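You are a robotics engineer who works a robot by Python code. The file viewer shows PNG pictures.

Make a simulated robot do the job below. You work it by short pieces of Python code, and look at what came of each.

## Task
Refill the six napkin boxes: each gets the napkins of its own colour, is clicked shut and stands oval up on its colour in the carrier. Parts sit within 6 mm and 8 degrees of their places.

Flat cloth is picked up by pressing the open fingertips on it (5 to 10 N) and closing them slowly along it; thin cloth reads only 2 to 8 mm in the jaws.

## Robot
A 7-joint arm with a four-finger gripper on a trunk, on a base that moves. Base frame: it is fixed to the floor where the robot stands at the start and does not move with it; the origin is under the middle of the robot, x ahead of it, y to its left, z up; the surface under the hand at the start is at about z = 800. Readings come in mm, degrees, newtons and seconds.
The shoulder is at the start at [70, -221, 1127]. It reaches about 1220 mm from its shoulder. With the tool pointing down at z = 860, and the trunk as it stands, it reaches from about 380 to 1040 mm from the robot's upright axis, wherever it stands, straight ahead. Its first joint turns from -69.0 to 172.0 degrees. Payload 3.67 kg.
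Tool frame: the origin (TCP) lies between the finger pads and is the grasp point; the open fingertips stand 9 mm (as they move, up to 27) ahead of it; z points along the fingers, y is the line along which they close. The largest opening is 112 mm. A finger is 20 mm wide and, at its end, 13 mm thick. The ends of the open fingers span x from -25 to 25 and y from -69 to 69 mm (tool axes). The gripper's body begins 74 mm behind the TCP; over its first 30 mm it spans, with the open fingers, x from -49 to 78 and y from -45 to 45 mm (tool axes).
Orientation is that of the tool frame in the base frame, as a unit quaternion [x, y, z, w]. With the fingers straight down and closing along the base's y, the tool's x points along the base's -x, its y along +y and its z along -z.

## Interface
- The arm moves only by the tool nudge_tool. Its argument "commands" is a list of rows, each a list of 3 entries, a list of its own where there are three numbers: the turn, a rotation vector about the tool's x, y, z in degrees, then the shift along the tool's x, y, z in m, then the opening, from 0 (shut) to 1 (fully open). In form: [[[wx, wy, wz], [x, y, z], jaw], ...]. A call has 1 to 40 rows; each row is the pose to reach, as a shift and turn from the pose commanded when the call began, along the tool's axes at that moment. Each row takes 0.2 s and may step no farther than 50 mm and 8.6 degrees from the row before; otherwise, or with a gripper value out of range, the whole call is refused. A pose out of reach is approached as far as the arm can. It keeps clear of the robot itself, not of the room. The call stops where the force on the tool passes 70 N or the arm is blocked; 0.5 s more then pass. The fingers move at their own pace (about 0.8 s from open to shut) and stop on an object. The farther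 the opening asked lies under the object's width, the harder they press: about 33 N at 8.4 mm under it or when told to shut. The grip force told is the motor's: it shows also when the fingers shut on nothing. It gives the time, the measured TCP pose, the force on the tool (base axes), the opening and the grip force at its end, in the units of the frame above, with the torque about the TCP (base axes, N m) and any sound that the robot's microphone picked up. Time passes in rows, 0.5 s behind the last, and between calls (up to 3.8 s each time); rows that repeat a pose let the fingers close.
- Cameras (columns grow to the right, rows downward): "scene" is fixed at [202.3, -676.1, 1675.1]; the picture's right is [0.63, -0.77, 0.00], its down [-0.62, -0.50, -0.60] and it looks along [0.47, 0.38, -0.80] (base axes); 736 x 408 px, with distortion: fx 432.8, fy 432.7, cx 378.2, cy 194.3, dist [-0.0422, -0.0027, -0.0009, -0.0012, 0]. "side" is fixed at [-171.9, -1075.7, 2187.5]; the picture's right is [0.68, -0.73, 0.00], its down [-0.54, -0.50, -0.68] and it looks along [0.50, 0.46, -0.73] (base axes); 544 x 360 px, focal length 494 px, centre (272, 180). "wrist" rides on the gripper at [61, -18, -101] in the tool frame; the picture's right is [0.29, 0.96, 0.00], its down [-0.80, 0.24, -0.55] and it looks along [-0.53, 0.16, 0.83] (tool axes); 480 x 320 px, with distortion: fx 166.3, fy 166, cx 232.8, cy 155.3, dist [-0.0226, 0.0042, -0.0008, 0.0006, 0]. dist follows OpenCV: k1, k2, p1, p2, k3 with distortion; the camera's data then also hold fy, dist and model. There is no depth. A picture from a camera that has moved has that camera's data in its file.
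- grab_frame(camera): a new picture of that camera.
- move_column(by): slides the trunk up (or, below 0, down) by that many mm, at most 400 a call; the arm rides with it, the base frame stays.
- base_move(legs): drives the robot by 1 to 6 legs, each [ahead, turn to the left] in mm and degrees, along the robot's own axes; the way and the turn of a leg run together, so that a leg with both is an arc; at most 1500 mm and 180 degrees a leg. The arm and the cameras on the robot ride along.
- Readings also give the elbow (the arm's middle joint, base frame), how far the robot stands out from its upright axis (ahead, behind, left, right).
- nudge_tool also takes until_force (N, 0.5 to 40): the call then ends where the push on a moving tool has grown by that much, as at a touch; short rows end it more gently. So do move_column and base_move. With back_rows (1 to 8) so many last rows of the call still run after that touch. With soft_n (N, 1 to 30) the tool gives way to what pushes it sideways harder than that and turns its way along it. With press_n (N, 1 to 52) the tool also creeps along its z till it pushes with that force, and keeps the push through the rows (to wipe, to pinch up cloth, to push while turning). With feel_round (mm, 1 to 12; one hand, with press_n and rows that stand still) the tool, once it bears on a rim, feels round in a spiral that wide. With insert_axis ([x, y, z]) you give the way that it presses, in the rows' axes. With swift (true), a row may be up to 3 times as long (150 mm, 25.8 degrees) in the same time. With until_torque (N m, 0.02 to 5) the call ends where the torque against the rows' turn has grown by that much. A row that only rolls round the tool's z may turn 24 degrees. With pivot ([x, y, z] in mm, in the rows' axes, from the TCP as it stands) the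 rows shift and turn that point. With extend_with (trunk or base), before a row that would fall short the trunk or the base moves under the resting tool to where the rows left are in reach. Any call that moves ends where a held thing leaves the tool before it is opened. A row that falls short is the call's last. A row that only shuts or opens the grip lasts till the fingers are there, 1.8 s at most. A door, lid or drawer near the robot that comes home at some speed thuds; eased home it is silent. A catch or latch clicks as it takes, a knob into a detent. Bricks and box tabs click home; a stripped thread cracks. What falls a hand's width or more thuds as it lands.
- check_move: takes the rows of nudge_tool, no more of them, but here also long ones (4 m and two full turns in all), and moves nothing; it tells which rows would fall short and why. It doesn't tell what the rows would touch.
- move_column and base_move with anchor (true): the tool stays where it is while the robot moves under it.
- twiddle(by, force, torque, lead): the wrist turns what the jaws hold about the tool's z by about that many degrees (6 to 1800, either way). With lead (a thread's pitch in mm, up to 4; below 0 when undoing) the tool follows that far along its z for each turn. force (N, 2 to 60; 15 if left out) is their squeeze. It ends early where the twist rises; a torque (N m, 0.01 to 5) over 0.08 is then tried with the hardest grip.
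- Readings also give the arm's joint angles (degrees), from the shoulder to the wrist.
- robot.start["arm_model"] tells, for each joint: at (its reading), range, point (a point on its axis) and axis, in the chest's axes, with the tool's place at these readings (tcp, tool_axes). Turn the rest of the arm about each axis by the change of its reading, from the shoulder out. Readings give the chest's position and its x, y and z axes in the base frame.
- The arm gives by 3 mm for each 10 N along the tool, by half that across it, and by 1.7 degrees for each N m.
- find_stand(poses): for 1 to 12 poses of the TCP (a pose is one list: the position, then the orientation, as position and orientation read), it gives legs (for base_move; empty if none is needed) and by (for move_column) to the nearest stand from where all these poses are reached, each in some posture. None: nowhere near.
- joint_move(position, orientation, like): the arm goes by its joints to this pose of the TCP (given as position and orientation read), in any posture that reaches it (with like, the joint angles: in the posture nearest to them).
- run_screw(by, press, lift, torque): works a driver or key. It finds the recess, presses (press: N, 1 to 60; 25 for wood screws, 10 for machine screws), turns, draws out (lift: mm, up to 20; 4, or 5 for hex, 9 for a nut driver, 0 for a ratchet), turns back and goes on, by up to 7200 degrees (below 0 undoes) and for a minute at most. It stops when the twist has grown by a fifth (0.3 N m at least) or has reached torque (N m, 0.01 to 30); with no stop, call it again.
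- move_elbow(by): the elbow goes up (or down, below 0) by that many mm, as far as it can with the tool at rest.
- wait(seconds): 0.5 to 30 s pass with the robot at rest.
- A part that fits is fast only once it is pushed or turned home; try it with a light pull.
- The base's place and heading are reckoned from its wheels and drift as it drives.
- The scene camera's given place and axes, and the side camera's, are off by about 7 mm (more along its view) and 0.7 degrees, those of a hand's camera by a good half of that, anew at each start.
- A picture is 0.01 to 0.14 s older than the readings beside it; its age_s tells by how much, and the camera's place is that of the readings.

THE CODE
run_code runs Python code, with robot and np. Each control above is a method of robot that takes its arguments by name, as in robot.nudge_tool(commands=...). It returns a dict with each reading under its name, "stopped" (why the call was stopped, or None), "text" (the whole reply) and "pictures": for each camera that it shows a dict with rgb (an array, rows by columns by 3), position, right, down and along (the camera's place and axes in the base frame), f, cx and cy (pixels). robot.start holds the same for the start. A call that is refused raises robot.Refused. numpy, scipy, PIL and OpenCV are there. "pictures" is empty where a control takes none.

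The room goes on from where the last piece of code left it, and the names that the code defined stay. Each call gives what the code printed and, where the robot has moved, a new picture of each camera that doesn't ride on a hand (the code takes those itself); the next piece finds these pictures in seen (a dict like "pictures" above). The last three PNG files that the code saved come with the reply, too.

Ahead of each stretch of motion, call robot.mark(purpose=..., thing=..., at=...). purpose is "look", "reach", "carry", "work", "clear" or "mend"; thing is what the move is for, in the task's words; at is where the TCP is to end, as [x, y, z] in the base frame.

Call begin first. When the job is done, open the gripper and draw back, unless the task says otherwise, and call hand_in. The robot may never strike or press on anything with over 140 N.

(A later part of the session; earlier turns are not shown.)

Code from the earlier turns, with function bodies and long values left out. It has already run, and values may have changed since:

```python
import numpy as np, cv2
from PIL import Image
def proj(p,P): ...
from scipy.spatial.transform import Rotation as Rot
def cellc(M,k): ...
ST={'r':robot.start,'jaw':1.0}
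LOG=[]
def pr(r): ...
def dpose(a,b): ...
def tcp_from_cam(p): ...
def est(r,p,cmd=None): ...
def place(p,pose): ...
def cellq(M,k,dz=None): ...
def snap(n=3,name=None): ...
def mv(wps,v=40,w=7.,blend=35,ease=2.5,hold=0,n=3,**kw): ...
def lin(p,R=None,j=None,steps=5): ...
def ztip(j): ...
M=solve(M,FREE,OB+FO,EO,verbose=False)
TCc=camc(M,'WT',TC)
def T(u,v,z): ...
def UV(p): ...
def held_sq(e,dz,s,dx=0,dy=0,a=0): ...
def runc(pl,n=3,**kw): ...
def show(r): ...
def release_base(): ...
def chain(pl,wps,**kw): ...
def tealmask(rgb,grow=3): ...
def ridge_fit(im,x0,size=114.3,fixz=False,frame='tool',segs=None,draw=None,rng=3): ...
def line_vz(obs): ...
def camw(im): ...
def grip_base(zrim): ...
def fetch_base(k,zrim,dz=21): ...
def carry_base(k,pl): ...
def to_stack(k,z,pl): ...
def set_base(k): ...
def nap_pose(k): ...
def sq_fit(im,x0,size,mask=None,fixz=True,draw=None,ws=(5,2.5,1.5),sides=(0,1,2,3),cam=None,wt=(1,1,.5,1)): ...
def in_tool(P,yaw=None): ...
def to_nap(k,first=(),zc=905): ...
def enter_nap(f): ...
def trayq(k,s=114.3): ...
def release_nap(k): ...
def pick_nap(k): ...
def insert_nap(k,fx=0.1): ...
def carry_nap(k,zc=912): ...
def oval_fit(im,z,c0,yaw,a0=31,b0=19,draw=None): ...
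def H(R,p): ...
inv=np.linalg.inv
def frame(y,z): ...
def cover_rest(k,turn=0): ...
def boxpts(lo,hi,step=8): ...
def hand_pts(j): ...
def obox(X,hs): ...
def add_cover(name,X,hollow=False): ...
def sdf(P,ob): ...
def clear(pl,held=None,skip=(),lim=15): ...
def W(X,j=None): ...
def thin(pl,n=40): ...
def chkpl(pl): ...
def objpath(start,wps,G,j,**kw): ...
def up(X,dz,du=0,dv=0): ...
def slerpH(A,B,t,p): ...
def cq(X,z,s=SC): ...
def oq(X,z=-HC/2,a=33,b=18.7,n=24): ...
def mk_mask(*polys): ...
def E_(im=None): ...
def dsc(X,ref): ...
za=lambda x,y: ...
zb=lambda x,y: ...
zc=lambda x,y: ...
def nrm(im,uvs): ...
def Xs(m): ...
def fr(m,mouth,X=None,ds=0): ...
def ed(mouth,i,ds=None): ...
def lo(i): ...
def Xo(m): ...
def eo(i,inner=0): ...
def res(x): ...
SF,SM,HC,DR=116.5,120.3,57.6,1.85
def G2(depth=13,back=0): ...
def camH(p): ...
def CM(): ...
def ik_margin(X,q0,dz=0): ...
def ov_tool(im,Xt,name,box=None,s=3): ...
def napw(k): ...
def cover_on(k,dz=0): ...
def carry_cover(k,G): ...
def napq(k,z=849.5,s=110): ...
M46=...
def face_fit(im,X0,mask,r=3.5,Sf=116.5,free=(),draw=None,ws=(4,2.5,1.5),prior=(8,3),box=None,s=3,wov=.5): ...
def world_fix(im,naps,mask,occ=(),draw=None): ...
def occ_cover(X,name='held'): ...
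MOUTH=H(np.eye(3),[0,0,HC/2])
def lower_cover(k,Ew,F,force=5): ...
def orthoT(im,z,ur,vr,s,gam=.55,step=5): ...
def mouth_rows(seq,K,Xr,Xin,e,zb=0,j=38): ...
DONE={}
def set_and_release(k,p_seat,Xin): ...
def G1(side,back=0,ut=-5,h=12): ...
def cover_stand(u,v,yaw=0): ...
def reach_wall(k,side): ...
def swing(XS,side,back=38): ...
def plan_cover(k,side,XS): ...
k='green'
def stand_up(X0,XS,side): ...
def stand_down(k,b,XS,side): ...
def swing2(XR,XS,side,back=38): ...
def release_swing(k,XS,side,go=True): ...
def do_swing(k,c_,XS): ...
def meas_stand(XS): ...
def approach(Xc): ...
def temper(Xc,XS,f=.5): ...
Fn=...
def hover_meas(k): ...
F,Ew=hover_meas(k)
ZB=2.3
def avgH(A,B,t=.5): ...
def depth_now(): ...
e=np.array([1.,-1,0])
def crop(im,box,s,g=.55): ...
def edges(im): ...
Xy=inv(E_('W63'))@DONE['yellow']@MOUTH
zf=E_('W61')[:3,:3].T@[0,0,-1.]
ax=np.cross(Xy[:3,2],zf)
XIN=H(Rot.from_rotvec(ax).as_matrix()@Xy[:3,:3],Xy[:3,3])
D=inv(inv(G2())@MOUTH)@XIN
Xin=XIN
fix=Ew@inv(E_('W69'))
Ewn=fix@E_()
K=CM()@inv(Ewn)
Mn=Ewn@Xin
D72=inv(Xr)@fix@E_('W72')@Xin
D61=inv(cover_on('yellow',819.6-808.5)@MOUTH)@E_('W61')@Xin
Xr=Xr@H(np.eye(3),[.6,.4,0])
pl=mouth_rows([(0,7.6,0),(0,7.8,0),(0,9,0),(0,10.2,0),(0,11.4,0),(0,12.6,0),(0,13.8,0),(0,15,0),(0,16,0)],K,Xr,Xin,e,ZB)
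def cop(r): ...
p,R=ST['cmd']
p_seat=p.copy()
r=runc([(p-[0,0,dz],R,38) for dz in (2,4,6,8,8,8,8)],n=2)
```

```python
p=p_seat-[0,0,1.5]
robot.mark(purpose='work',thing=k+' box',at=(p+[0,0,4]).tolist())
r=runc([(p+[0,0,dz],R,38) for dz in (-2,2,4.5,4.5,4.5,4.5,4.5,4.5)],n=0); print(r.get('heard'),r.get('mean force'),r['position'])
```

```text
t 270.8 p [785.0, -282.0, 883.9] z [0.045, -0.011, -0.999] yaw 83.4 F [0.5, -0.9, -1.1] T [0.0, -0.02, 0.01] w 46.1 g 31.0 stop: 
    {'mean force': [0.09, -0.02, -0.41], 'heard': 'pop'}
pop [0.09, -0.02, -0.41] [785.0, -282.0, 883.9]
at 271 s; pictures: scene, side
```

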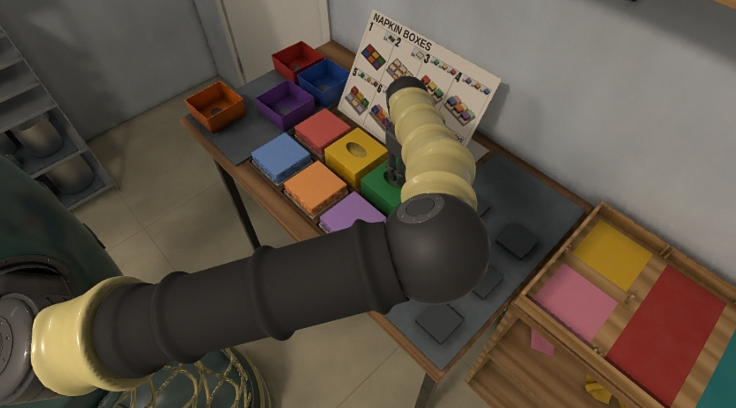

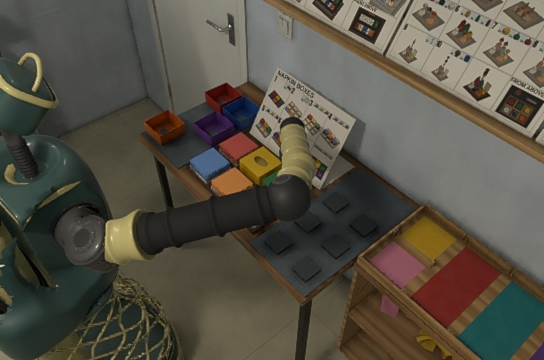

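```python
snap(6)
Image.fromarray(np.vstack([crop(i,(190,10,480,130),5) for i in ('W75',ST['im'])])).save('a.png')
Image.fromarray(np.vstack([crop('W67',(260,0,480,100),6,.5),crop('W68',(260,0,480,100),6,.5)])).save('b.png')
Image.fromarray(np.vstack([crop('W4',(140,20,480,230),4,.6)])).save('c.png')
```

```text
W76 est [ 785.5 -281.7  884.2] est-cmd [-0.03 -0.94 -1.6   0.1   0.06  0.19]
at 271 s; pictures: a.png, b.png, c.png
```

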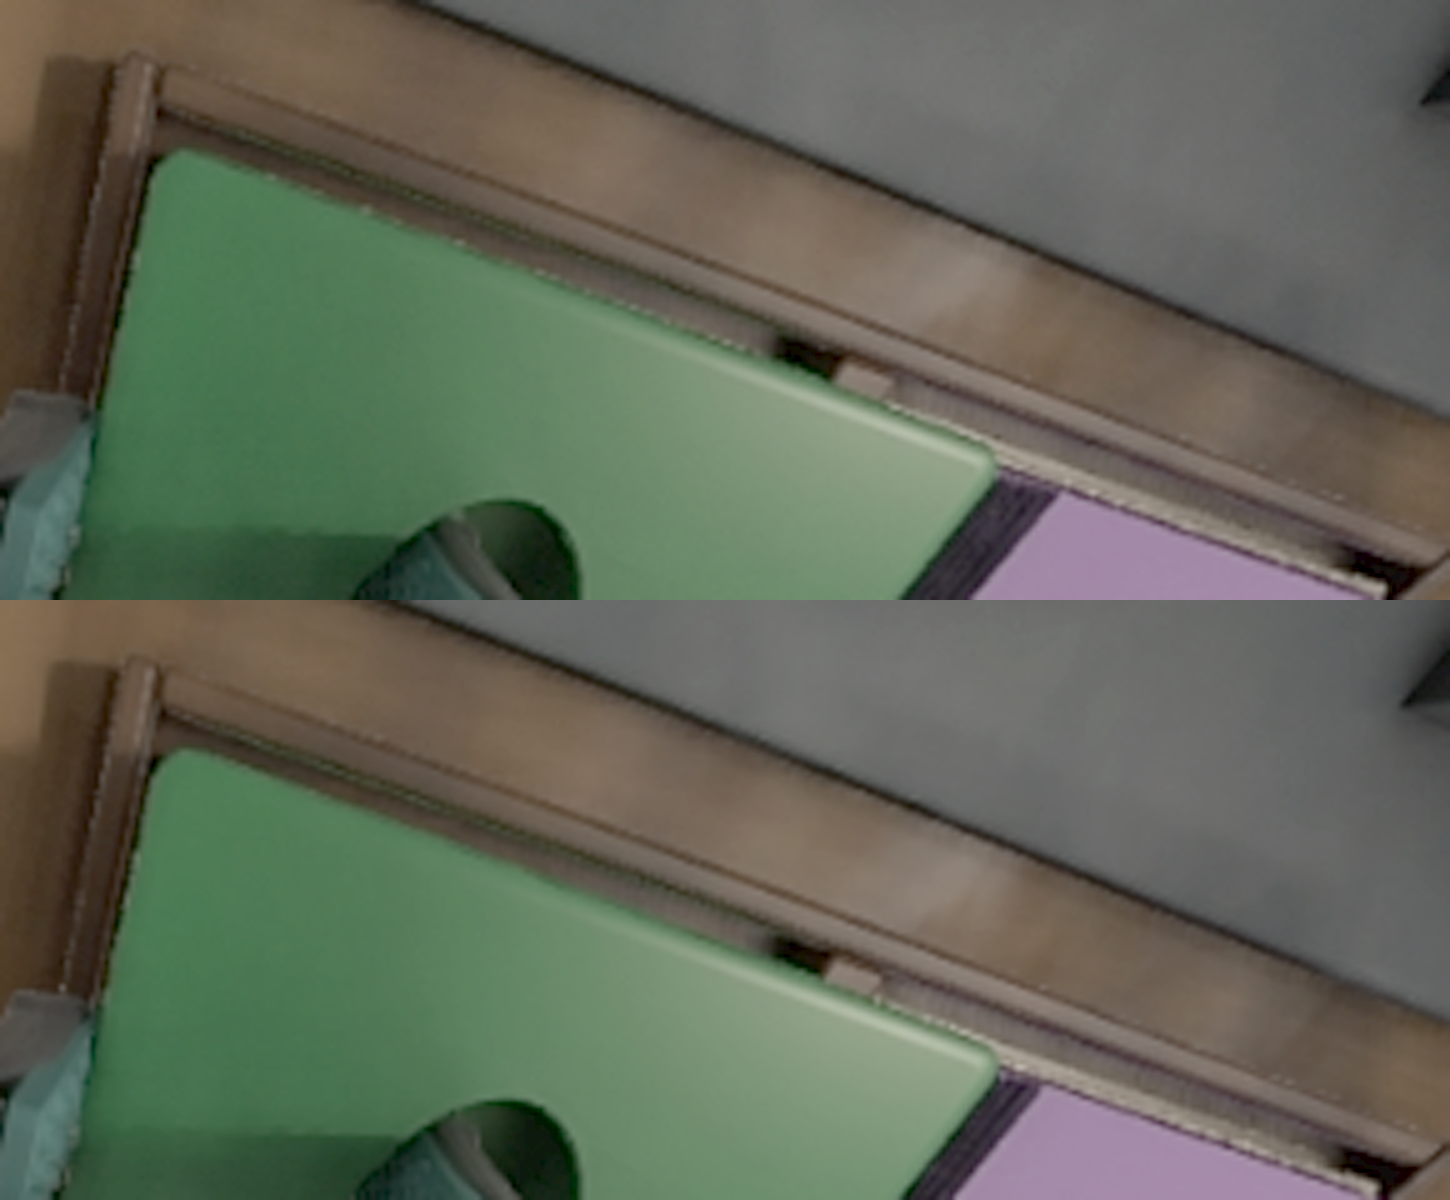

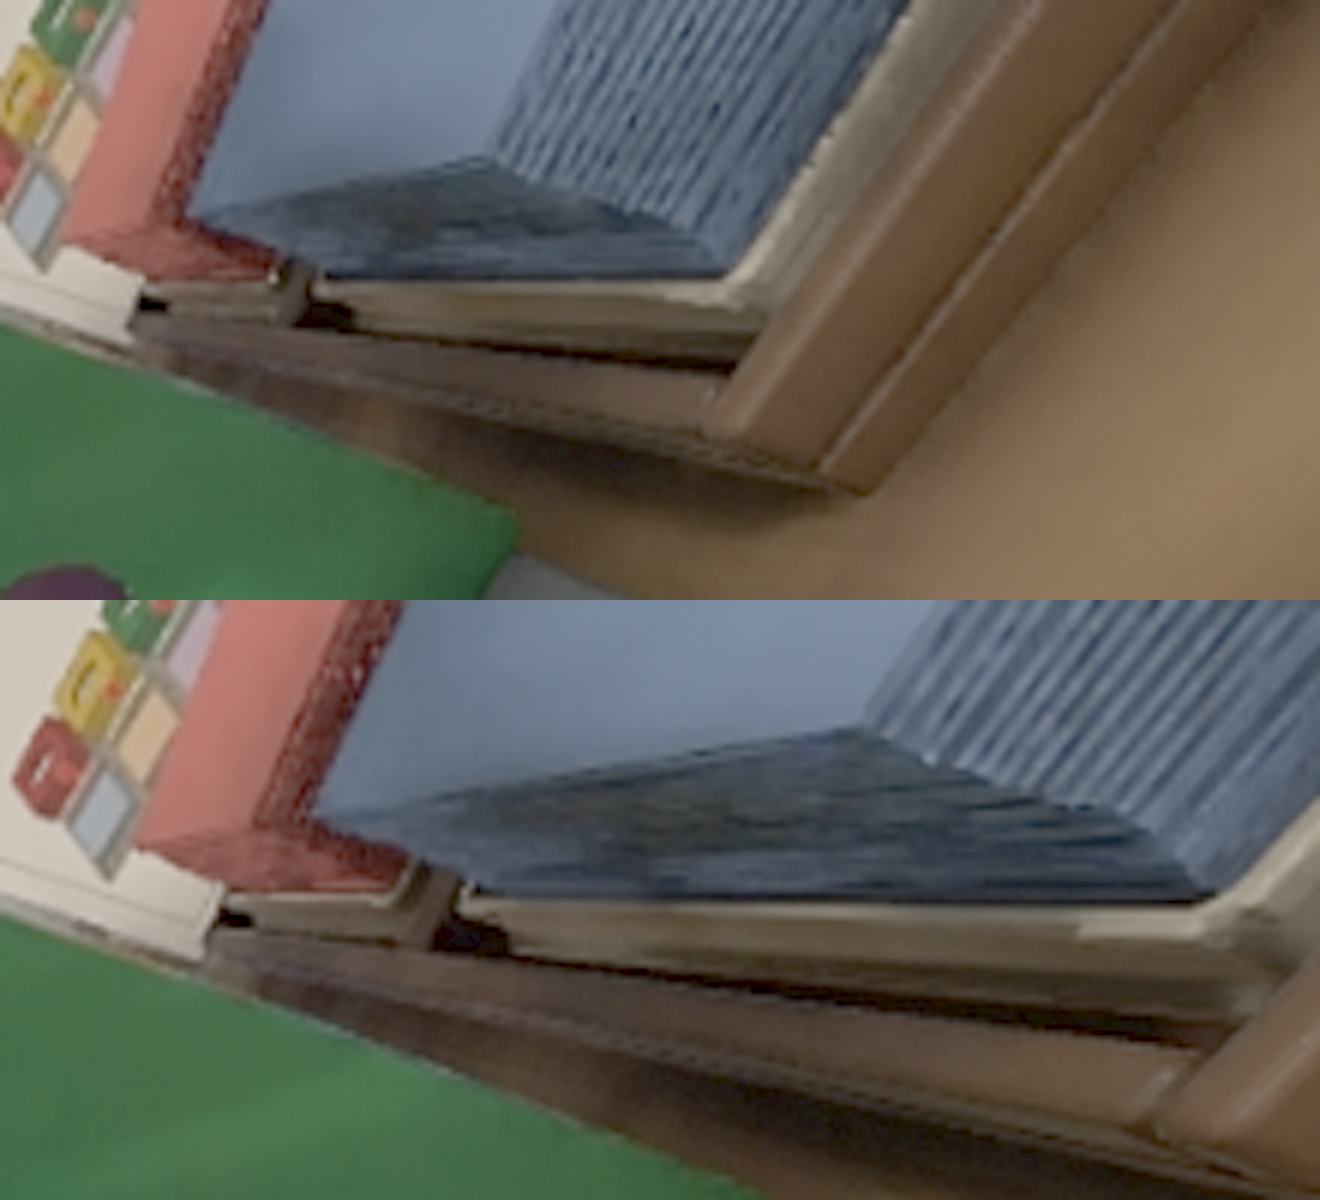

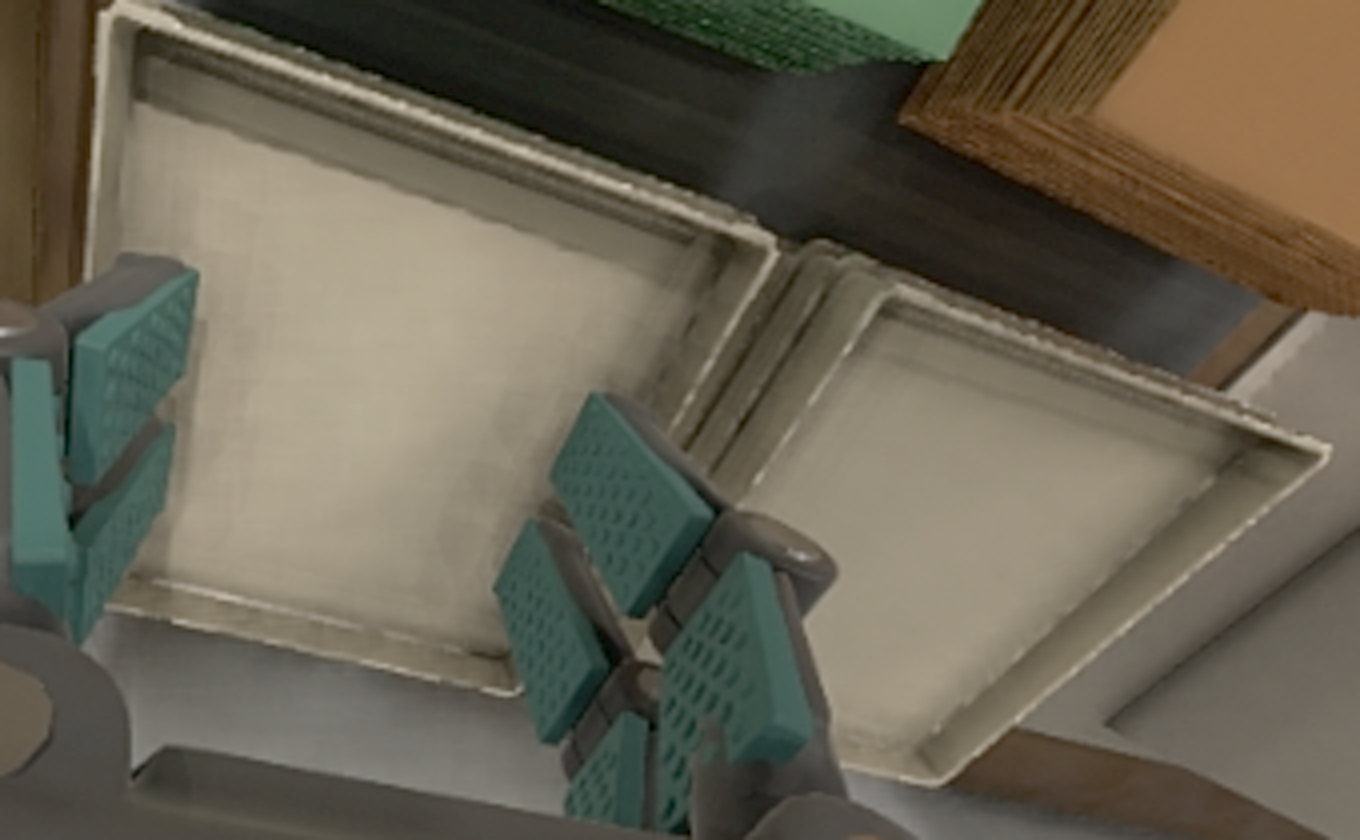

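```python
def xin_flat(ax_,ay_,im='W75'):
    R0=E_(im)[:3,:3]; z0=R0[:,2]; z1=np.array([ax_,ay_,-1.]); z1/=np.linalg.norm(z1)
    R1=Rot.from_rotvec(np.cross(z0,z1)).as_matrix()@R0
    zf=R1.T@[0,0,-1.]; a_=np.cross(XIN[:3,2],zf)
    return H(Rot.from_rotvec(a_).as_matrix()@XIN[:3,:3],XIN[:3,3])
def press_pose(P,Fz,kz=.38,kr=1.3,arm=.032):
    """command that leaves the tool at P under a central load Fz"""
    ax_=P[:3,0]   # tool x lies along the oval; turning about it lowers or raises the near wall
    Rp=Rot.from_rotvec(ax_*np.radians(kr*arm*Fz)).as_matrix()@P[:3,:3]; Rm_=Rot.from_rotvec(-ax_*np.radians(kr*arm*Fz)).as_matrix()@P[:3,:3]
    R_=Rp if Rp[0,2]>Rm_[0,2] else Rm_
    return (P[:3,3]-[0,0,kz*Fz],R_,38)
Xin=xin_flat(.030,-.003)
m74=(E_('W74')@XIN)[:3,3]; m76=(E_('W76')@XIN)[:3,3]; m75=(E_('W75')@XIN)[:3,3]; print(m74.round(1),m75.round(1),m76.round(1),(E_('W72')@XIN)[:3,3].round(1))
Mt=H(Xr[:3,:3],np.r_[(m74[:2]+m76[:2])/2,m75[2]])
K0=CM()@inv(E_()); K0=H(K0[:3,:3],[0,0,0]); 
Pe=Mt@inv(Xin); Kr=H(K0[:3,:3]@Pe[:3,:3],Pe[:3,3]+[0,.3,0]); PS=Kr
print(PS[:3,3].round(1),Pe[:3,2].round(3),PS[:3,2].round(3))
pl=[W(up(PS,3),38),W(up(PS,1.5),38)]+[press_pose(PS,f) for f in (0,4,8,8,8,8)]
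print([ (q[0].round(1).tolist(),q[1][:,2].round(3).tolist()) for q in pl[:5]])
robot.mark(purpose='mend',thing=k+' box',at=PS[:3,3].tolist())
r=runc(pl,n=3); print(r.get('heard'),cop(r))
```

```text
[ 751.5 -276.1  812.1] [ 750.2 -275.8  810.5] [ 751.3 -277.4  813.7] [ 751.1 -277.2  810.2]
[ 786.5 -281.2  880.5] [ 0.03  -0.003 -1.   ] [ 0.031 -0.005 -1.   ]
[([786.5, -281.2, 883.5], [0.031, -0.005, -1.0]), ([786.5, -281.2, 882.0], [0.031, -0.005, -1.0]), ([786.5, -281.2, 880.5], [0.031, -0.005, -1.0]), ([786.5, -281.2, 878.9], [0.034, -0.005, -0.999]), ([786.5, -281.2, 877.4], [0.037, -0.006, -0.999])]
t 272.5 p [786.5, -281.6, 881.0] z [0.028, -0.004, -1.0] yaw 83.3 F [0.3, -2.7, 11.4] T [0.05, 0.4, 0.03] w 46.1 g 31.1 stop: 
    {'mean force': [1.66, -2.06, 9.76]}
    W77 est [ 786.8 -281.1  880.6] est-cmd [0.29 0.12 3.21 0.12 0.42 0.22]
None [-53.  20.]
at 273 s; pictures: scene, side
```

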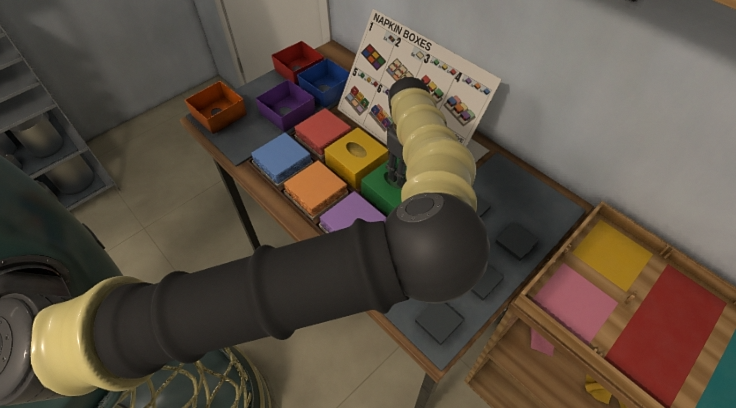

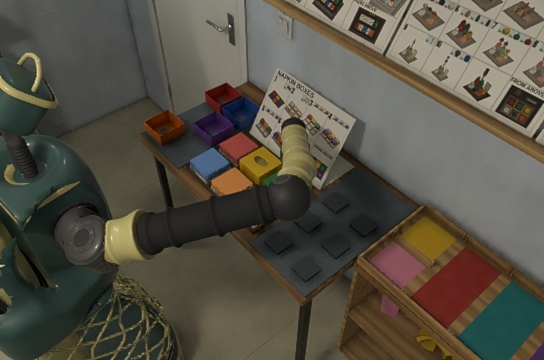

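```python
Xin=xin_flat(.025,.001)
m77=(E_('W77')@XIN)[:3,3]
Mt=H(Xr[:3,:3],np.r_[m77[:2]+[.2,-.2],m75[2]]); Pe=Mt@inv(Xin); PS=H(K0[:3,:3]@Pe[:3,:3],Pe[:3,3]+[-.2,0,0])
print(PS[:3,3].round(1),Pe[:3,2].round(3),PS[:3,2].round(3))
pl=[press_pose(PS,f,kz=.45,kr=1.1) for f in (8,12,16,19,19,19,12,5,3,3,3)]
robot.mark(purpose='work',thing=k+' box',at=PS[:3,3].tolist())
r=runc(pl,n=3); print(r.get('heard'),cop(r))
```

```text
[ 787.1 -281.6  880.3] [ 0.025  0.001 -1.   ] [ 0.026 -0.001 -1.   ]
t 274.8 p [786.4, -280.1, 880.4] z [0.018, 0.0, -1.0] yaw 83.2 F [0.0, 1.8, 3.9] T [0.01, 0.12, 0.0] w 46.1 g 30.8 stop: 
    {'mean force': [-0.21, 1.1, 4.26]}
    W78 est [ 787.4 -280.3  880.5] est-cmd [0.28 1.35 1.62 0.03 0.42 0.17]
None [-25. -16.]
at 275 s; pictures: scene, side
```

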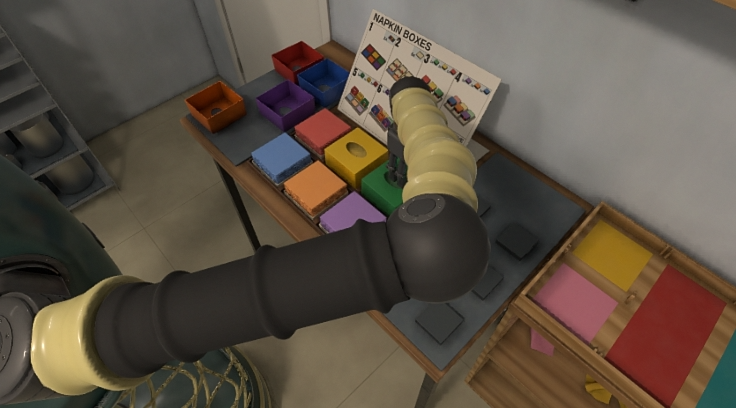

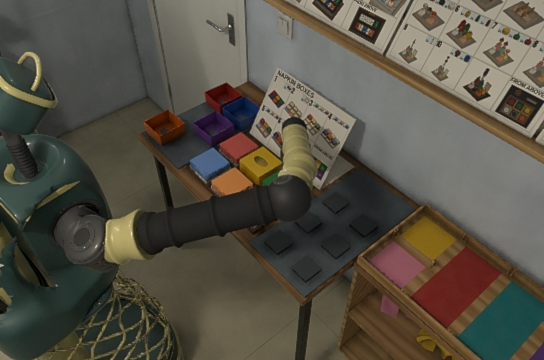

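```python
Pn=H(PS[:3,:3],np.r_[ST['est'][0][:2]+[-.3,-.5],881.])
robot.mark(purpose='mend',thing=k+' cover',at=up(Pn,4).tolist()[0][3:]+up(Pn,4).tolist()[1][3:]+up(Pn,4).tolist()[2][3:])
r=runc([W(Pn,46),W(Pn,53),W(up(Pn,1.5),53),W(up(Pn,4),53),W(up(Pn,4),53)],n=8); print(r.get('heard'),r.get('mean force'))
M53=M46
F_,_,rms,cnt=face_fit(ST['im'],H(np.eye(3),[0,0,4])@Fn,M53,3,draw='a.png'); D=inv(Fn)@F_; Xw=E_()@F_
print('in hand shift',D[:3,3].round(1),'turn',np.degrees(Rot.from_matrix(D[:3,:3]).as_rotvec()).round(1),rms,cnt,'face',Xw[:3,3].round(1),Xw[:3,2].round(3))
```

```text
t 276.3 p [786.2, -280.4, 883.4] z [0.026, 0.004, -1.0] yaw 83.2 F [-0.1, 0.0, 0.0] T [-0.01, -0.01, 0.02] w 53.4 g 0.0 stop: 
    W79 est [ 786.9 -280.9  883.8] est-cmd [-0.17 -0.16 -1.17  0.3  -0.06  0.15]
None None
in hand shift [-0.6  0.1  2.9] turn [0.2 0.  1. ] 0.82 [9, 21, 23, 34, 15] face [ 752.9 -276.7  869. ] [-0.006  0.005 -1.   ]
at 276 s; pictures: scene, side, a.png
```

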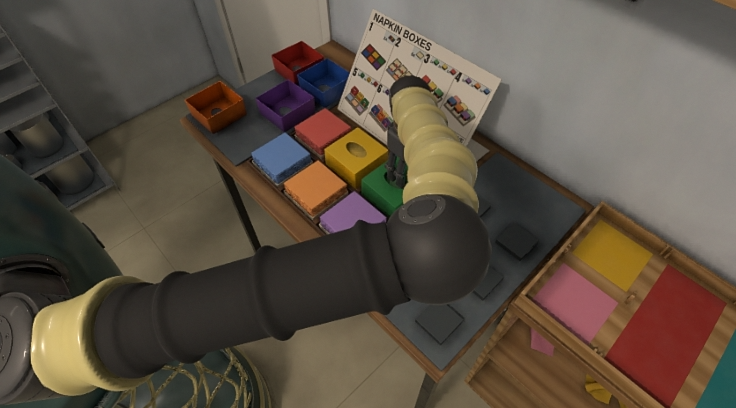

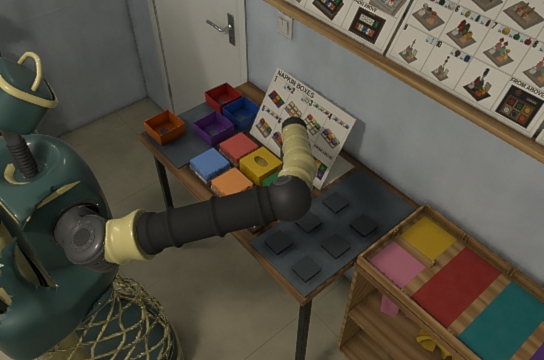

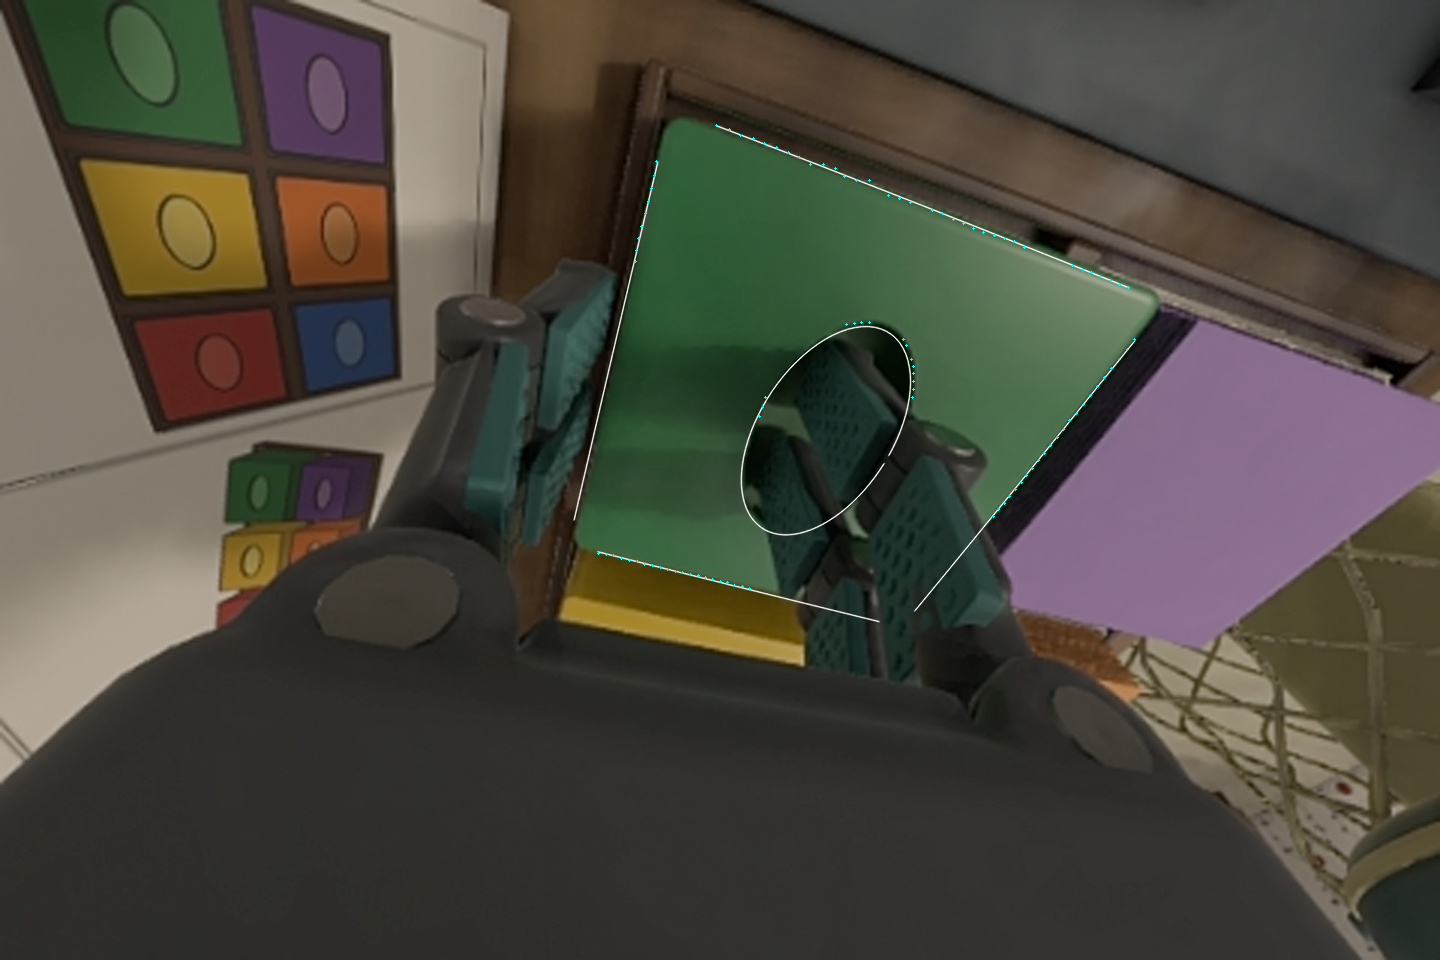

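```python
P2=CM(); P2[2,3]=884.6
PSg=H(P2[:3,:3],np.r_[P2[:2,3],883.8])
pl=[W(P2,j) for j in (49,44,38,38)]+[press_pose(PSg,f,kz=.42,kr=1.1) for f in (2,6,10,13,13,13,13)]
robot.mark(purpose='work',thing=k+' box',at=PSg[:3,3].tolist())
r=runc(pl,n=3); print(r.get('heard'),cop(r))
```

```text
t 279.7 p [787.0, -281.5, 882.9] z [0.024, -0.0, -1.0] yaw 83.1 F [0.2, -1.3, 13.4] T [-0.02, 0.47, 0.03] w 45.6 g 31.2 stop: 
    {'mean force': [-0.12, -0.83, 12.84], 'heard': 'snap'}
    W80 est [ 787.3 -281.2  883. ] est-cmd [ 0.14 -0.42  4.69  0.11  0.54  0.15]
snap [-36.   3.]
at 280 s; pictures: scene, side
```

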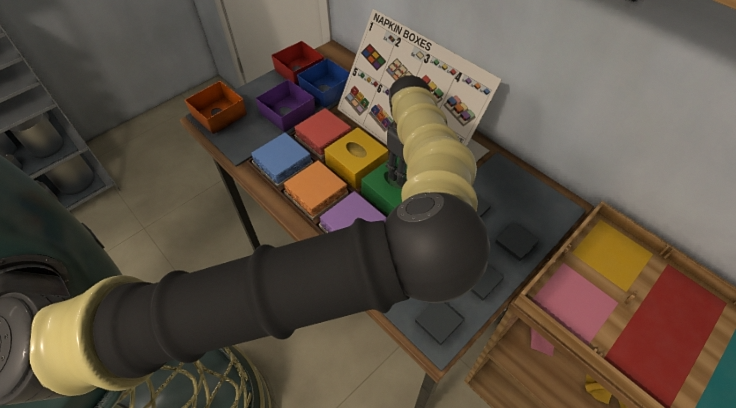

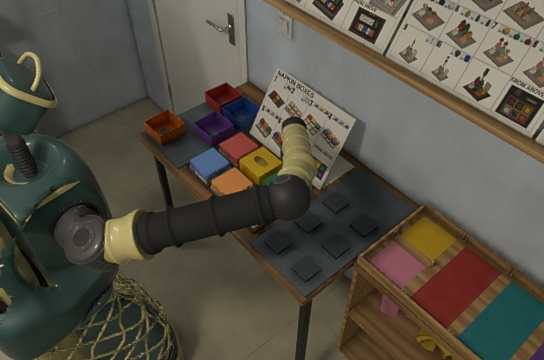

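```python
robot.mark(purpose='work',thing=k+' box',at=up(PSg,4)[:3,3].tolist())
pl=[press_pose(PSg,6,kz=.42,kr=1.1)]+[W(up(PSg,dz),38) for dz in (0,3,4.5,4.5,4.5,4.5,4.5)]
r=runc(pl,n=0); print(r.get('heard'),r.get('mean force'),r['position'])
```

```text
t 281.4 p [786.9, -281.6, 885.4] z [0.027, -0.0, -1.0] yaw 83.2 F [-0.5, 0.6, -1.5] T [-0.01, -0.05, 0.02] w 45.6 g 31.1 stop: 
    {'mean force': [-0.07, 0.22, -1.68]}
None [-0.07, 0.22, -1.68] [786.9, -281.6, 885.4]
at 281 s; pictures: scene, side
```

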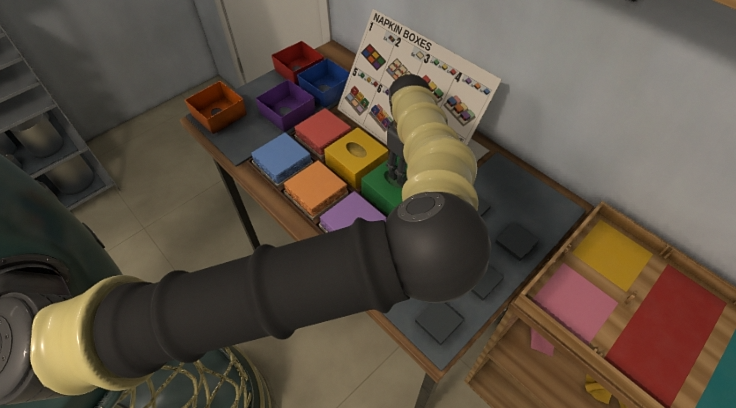

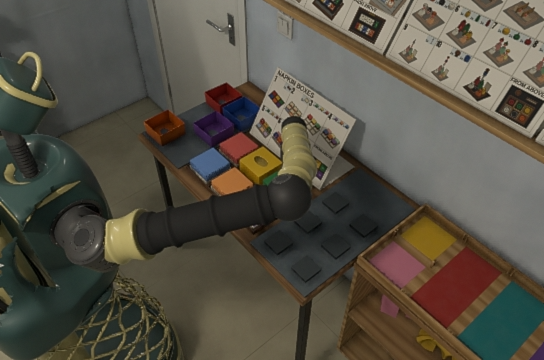

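```python
G2.__defaults__=(9.5,0)
Xin=H(np.eye(3),[0,0,3.2])@xin_flat(.025,.001)
set_and_release(k,np.r_[PSg[:2,3],883.3],Xin)
print([L.get('heard') for L in LOG[-2:]])
k='red'; side=1; XS=cover_stand(636,227)
X0,a,b,c_=plan_cover(k,side,XS)
```

```text
t 282.1 p [786.1, -280.6, 883.0] z [0.026, 0.001, -1.0] yaw 83.2 F [-1.6, 1.8, 2.6] T [-0.01, 0.06, 0.0] w 45.6 g 30.9 stop: 
    W81 est [ 786.6 -280.8  883.1] est-cmd [-0.49 -0.03  0.1   0.08  0.1   0.11]
box at [ 751.2 -275.7  839. ] off its cell [-0.7  2.4]
t 283.6 p [785.5, -280.9, 906.4] z [0.024, 0.003, -1.0] yaw 83.2 F [-1.4, 0.4, 0.8] T [0.01, 0.02, -0.01] w 53.9 g 0.2 stop: 
[None, None]
reach 25 {('hand', 'c_red1'): (6.4, 20.5), ('hand', 'c_red2'): (7.2, 21.0)}
stand 19 {('cover', 'c_blue'): (6.8, 2.5), ('cover', 'table'): (-0.6, 20.0), ('cover', 'carrier'): (11.0, 20.0)}
swing 29 {('hand', 'c_red1'): (6.3, 3.0), ('hand', 'c_red2'): (2.2, 0.0), ('hand', 'c_orange'): (12.9, 3.5)}
every row is in reach
at 284 s; pictures: scene, side
```

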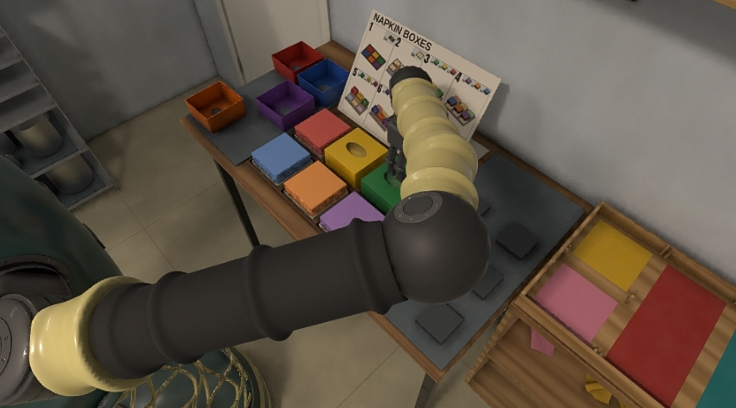

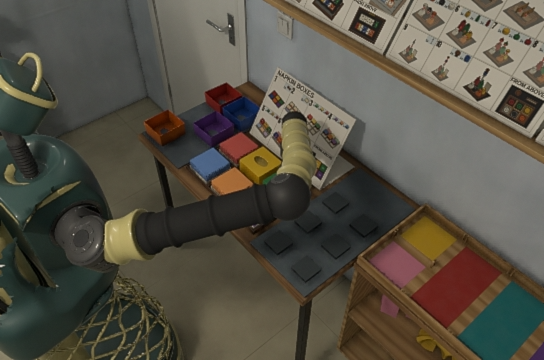

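```python
add_cover('c_'+k,cover_rest(k),True)
cl=clear(a[:-3],lim=60); print({k_:v for k_,v in cl.items() if k_[1] in('card','wall','c_blue','c_purple','box_yellow','box_red')}); add_cover('c_'+k,None)
print([np.round(UV(q[0])).tolist() for q in a[::2]])
if cl.get(('hand','card'),(99,))[0]>20:
    robot.mark(purpose='reach',thing=k+' cover',at=a[-1][0].tolist())
    r=runc(a,n=3)
    ov_tool(ST['im'],inv(G1(side)),'a.png',s=2)
```

```text
{('hand', 'box_yellow'): (37.2, 6.0), ('hand', 'box_red'): (53.0, 9.0), ('hand', 'c_purple'): (38.8, 11.0), ('hand', 'c_blue'): (47.6, 14.5)}
[[813.0, -187.0, 916.0], [815.0, -142.0, 940.0], [820.0, -67.0, 941.0], [824.0, 8.0, 941.0], [828.0, 83.0, 942.0], [832.0, 158.0, 942.0], [836.0, 233.0, 942.0], [840.0, 308.0, 943.0], [845.0, 383.0, 943.0], [858.0, 435.0, 925.0], [890.0, 433.0, 879.0], [896.0, 432.0, 872.0], [896.0, 432.0, 872.0]]
t 290.2 p [935.9, 331.1, 870.5] z [0.633, -0.117, -0.765] yaw -8.1 F [0.9, 0.2, 0.8] T [0.01, 0.01, 0.05] w 2.1 g 28.6 stop: 
    {'mean force': [0.29, 0.42, 0.63]}
    W82 est [937.  331.5 870.4] est-cmd [-0.8   0.1  -1.81 -0.08  0.02  0.08]
at 290 s; pictures: scene, side, a.png
```

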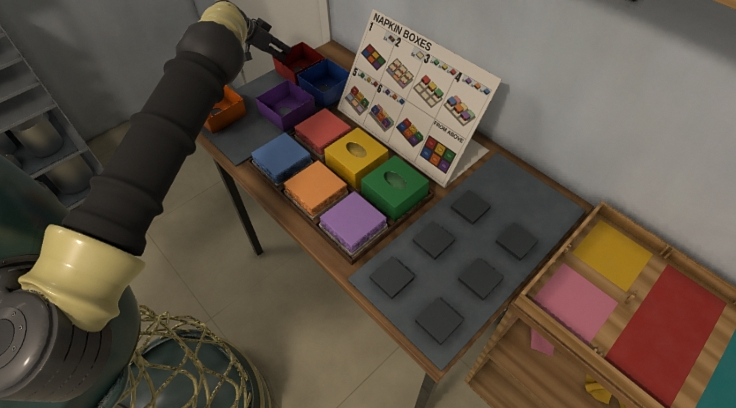

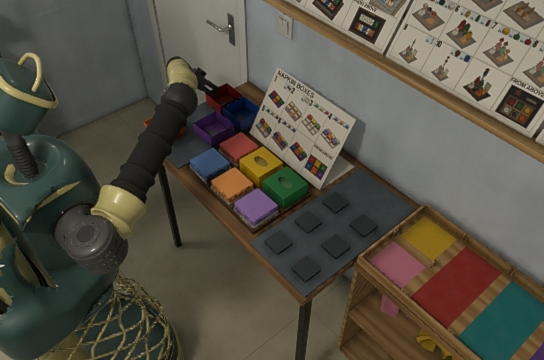

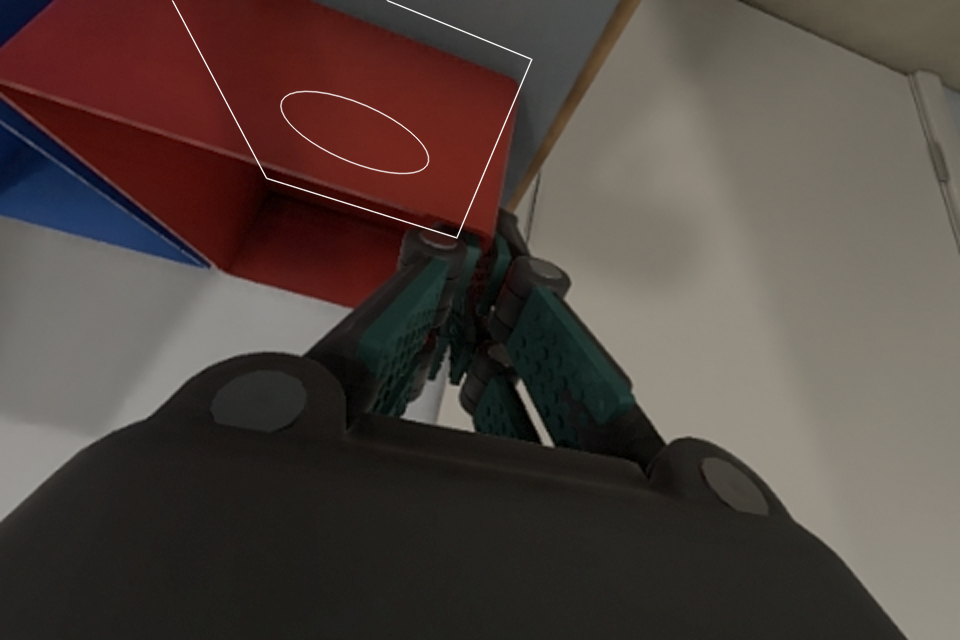

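```python
Xt=inv(G1(side)); cam=dict(TCc)
def pj(X,P): return proj(cam,(np.atleast_2d(P)@X[:3,:3].T+X[:3,3]))*2+.5
print('cover axes in world',cover_rest(k)[:3,:3].round(2))
pts=np.array([[sx*S/2,sy*S/2,z] for z,S in ((-HC/2,SF),(HC/2,SM)) for sx in (-1,1) for sy in (-1,1)])
for sh in ([0,0,0],[4,0,0],[8,0,0],[0,0,-3]):
    print(sh,pj(Xt@H(np.eye(3),sh),pts).round().tolist())
```

```text
cover axes in world [[ 0.99  0.14  0.  ]
 [-0.14  0.99  0.  ]
 [ 0.    0.    1.  ]]
[0, 0, 0] [[112.0, -111.0], [531.0, 59.0], [266.0, 178.0], [456.0, 237.0], [-70.0, 23.0], [507.0, 214.0], [221.0, 265.0], [437.0, 324.0]]
[4, 0, 0] [[125.0, -89.0], [526.0, 71.0], [268.0, 182.0], [455.0, 240.0], [-43.0, 45.0], [501.0, 223.0], [224.0, 268.0], [436.0, 326.0]]
[8, 0, 0] [[135.0, -69.0], [521.0, 82.0], [271.0, 186.0], [454.0, 243.0], [-20.0, 64.0], [496.0, 230.0], [228.0, 271.0], [435.0, 327.0]]
[0, 0, -3] [[119.0, -117.0], [533.0, 52.0], [268.0, 174.0], [457.0, 233.0], [-59.0, 13.0], [509.0, 204.0], [223.0, 260.0], [438.0, 320.0]]
at 290 s; pictures: none, as the robot has not moved
```

```python
b=stand_up(X0,up(XS,6),side)
print(clear([a[-1]]+b,inv(G1(side))@H(np.eye(3),[8,0,0])),chkpl(b))
r=stand_down(k,b,XS,side)
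if not r['stopped'] and r['gripper_width']>1.2:
    p,R=ST['cmd']; p0=p.copy()
    r=runc([(p-[0,0,dz],R,0) for dz in (3,5,7,9,11,13,15)],until_force=3)
    print(r['stopped'], 'moved',(ST['cmd'][0]-p0).round(1))
    ov_tool(ST['im'],inv(G1(side)),'a.png',s=2)
    c_=release_swing(k,XS,side)
```

```text
{('cover', 'c_blue'): (6.8, 2.5), ('cover', 'table'): (0.5, 0.0), ('cover', 'carrier'): (11.0, 19.0)} every row is in reach
t 294.2 p [700.0, 210.4, 902.2] z [-0.744, 0.051, -0.667] yaw -4.1 F [0.5, 0.7, -1.1] T [0.01, -0.04, 0.0] w 2.1 g 29.2 stop: 
    W83 est [699.1 210.8 902.8] est-cmd [-0.49 -0.04 -1.59 -0.12  0.03  0.31]
None dict_keys(['stopped', 'text', 't', 'position', 'orientation', 'force', 'wrist_torque', 'gripper_width', 'grip_force', 'joint angles', 'elbow', "joints allow a turn about the tool's z of", 'trunk travel left (down, up)', 'robot x, y, heading', 'stands out', 'chest position', 'chest axes', 'pictures']) [0.5, 0.7, -1.1]
t 295.8 p [698.6, 210.6, 893.3] z [-0.745, 0.052, -0.665] yaw -4.3 F [-1.1, 0.7, 1.6] T [0.02, 0.14, -0.07] w 2.1 g 28.7 stop: stopped in row 6: the force on the tool changed by as much as was aske
    W84 est [698.  210.9 893.9] est-cmd [-1.62  0.09  0.82 -0.22  0.18  0.19]
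stopped in row 6: the force on the tool changed by as much as was asked; the commanded pose now lies on the row's line, as far along as the tool got moved [  0.    0.  -11.4]
dz 3.6 29 {('hand', 'c_red1'): (3.6, 1.5), ('hand', 'c_red2'): (2.2, 0.0), ('hand', 'c_orange'): (12.9, 1.0)}
every row is in reach
at 296 s; pictures: scene, side, a.png
```

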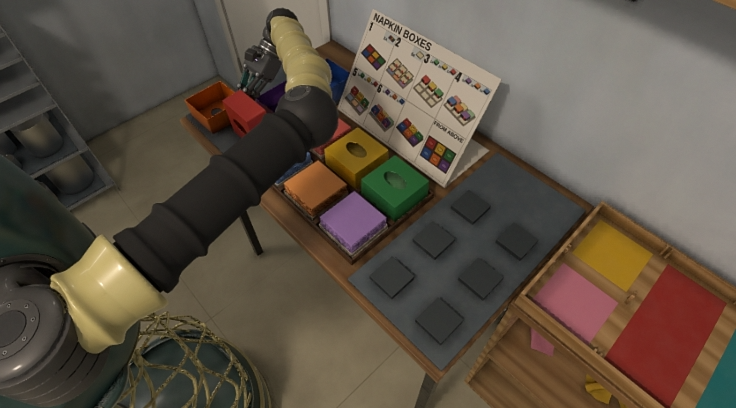

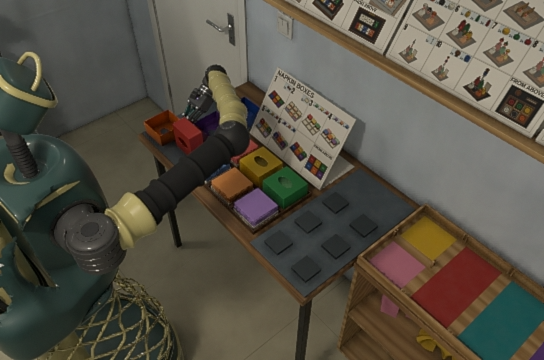

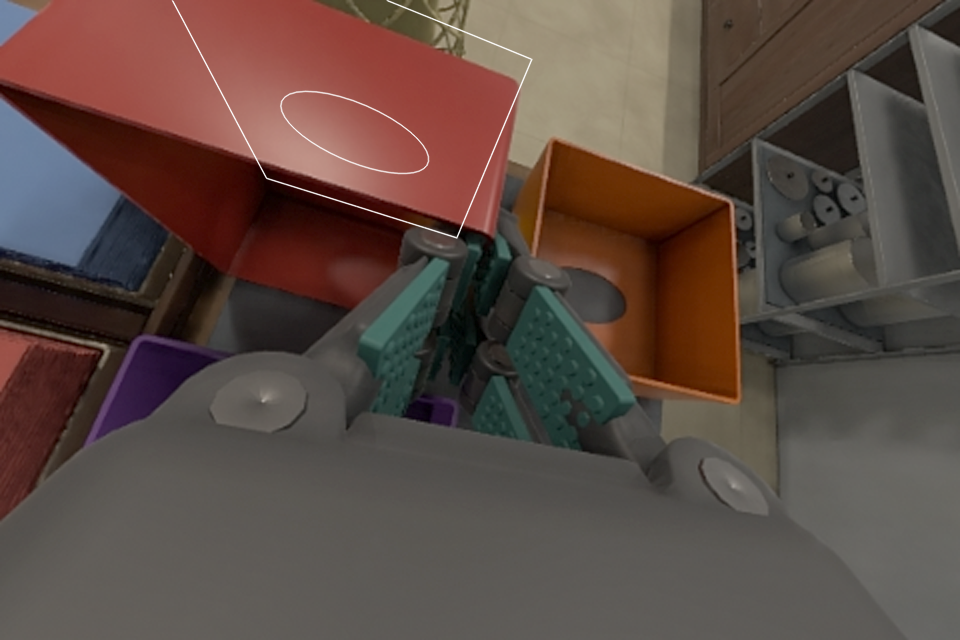

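```python
r=do_swing(k,c_,XS)
Xc=meas_stand(XS)
```

```text
t 297.4 p [725.2, 207.6, 917.6] z [-0.743, 0.057, -0.666] yaw -4.3 F [-0.3, -0.3, -0.5] T [-0.05, 0.01, -0.01] w 13.9 g 0.0 stop: 
t 302.5 p [573.2, 165.2, 898.9] z [0.994, -0.109, 0.007] yaw -85.0 F [0.6, -0.6, 1.2] T [-0.01, -0.04, 0.02] w 58.1 g 0.0 stop: 
    W85 est [573.9 165.  899.9] est-cmd [-0.22  0.01  2.23  0.02  0.23  0.05]
shift [-2.3  0.8  4.1] turn [-1.1  1.8 -0.4] 0.74 [40, 25, 19, 40, 55]
centre uvz [640.  228.4 867.8]
at 302 s; pictures: scene, side, a.png
```

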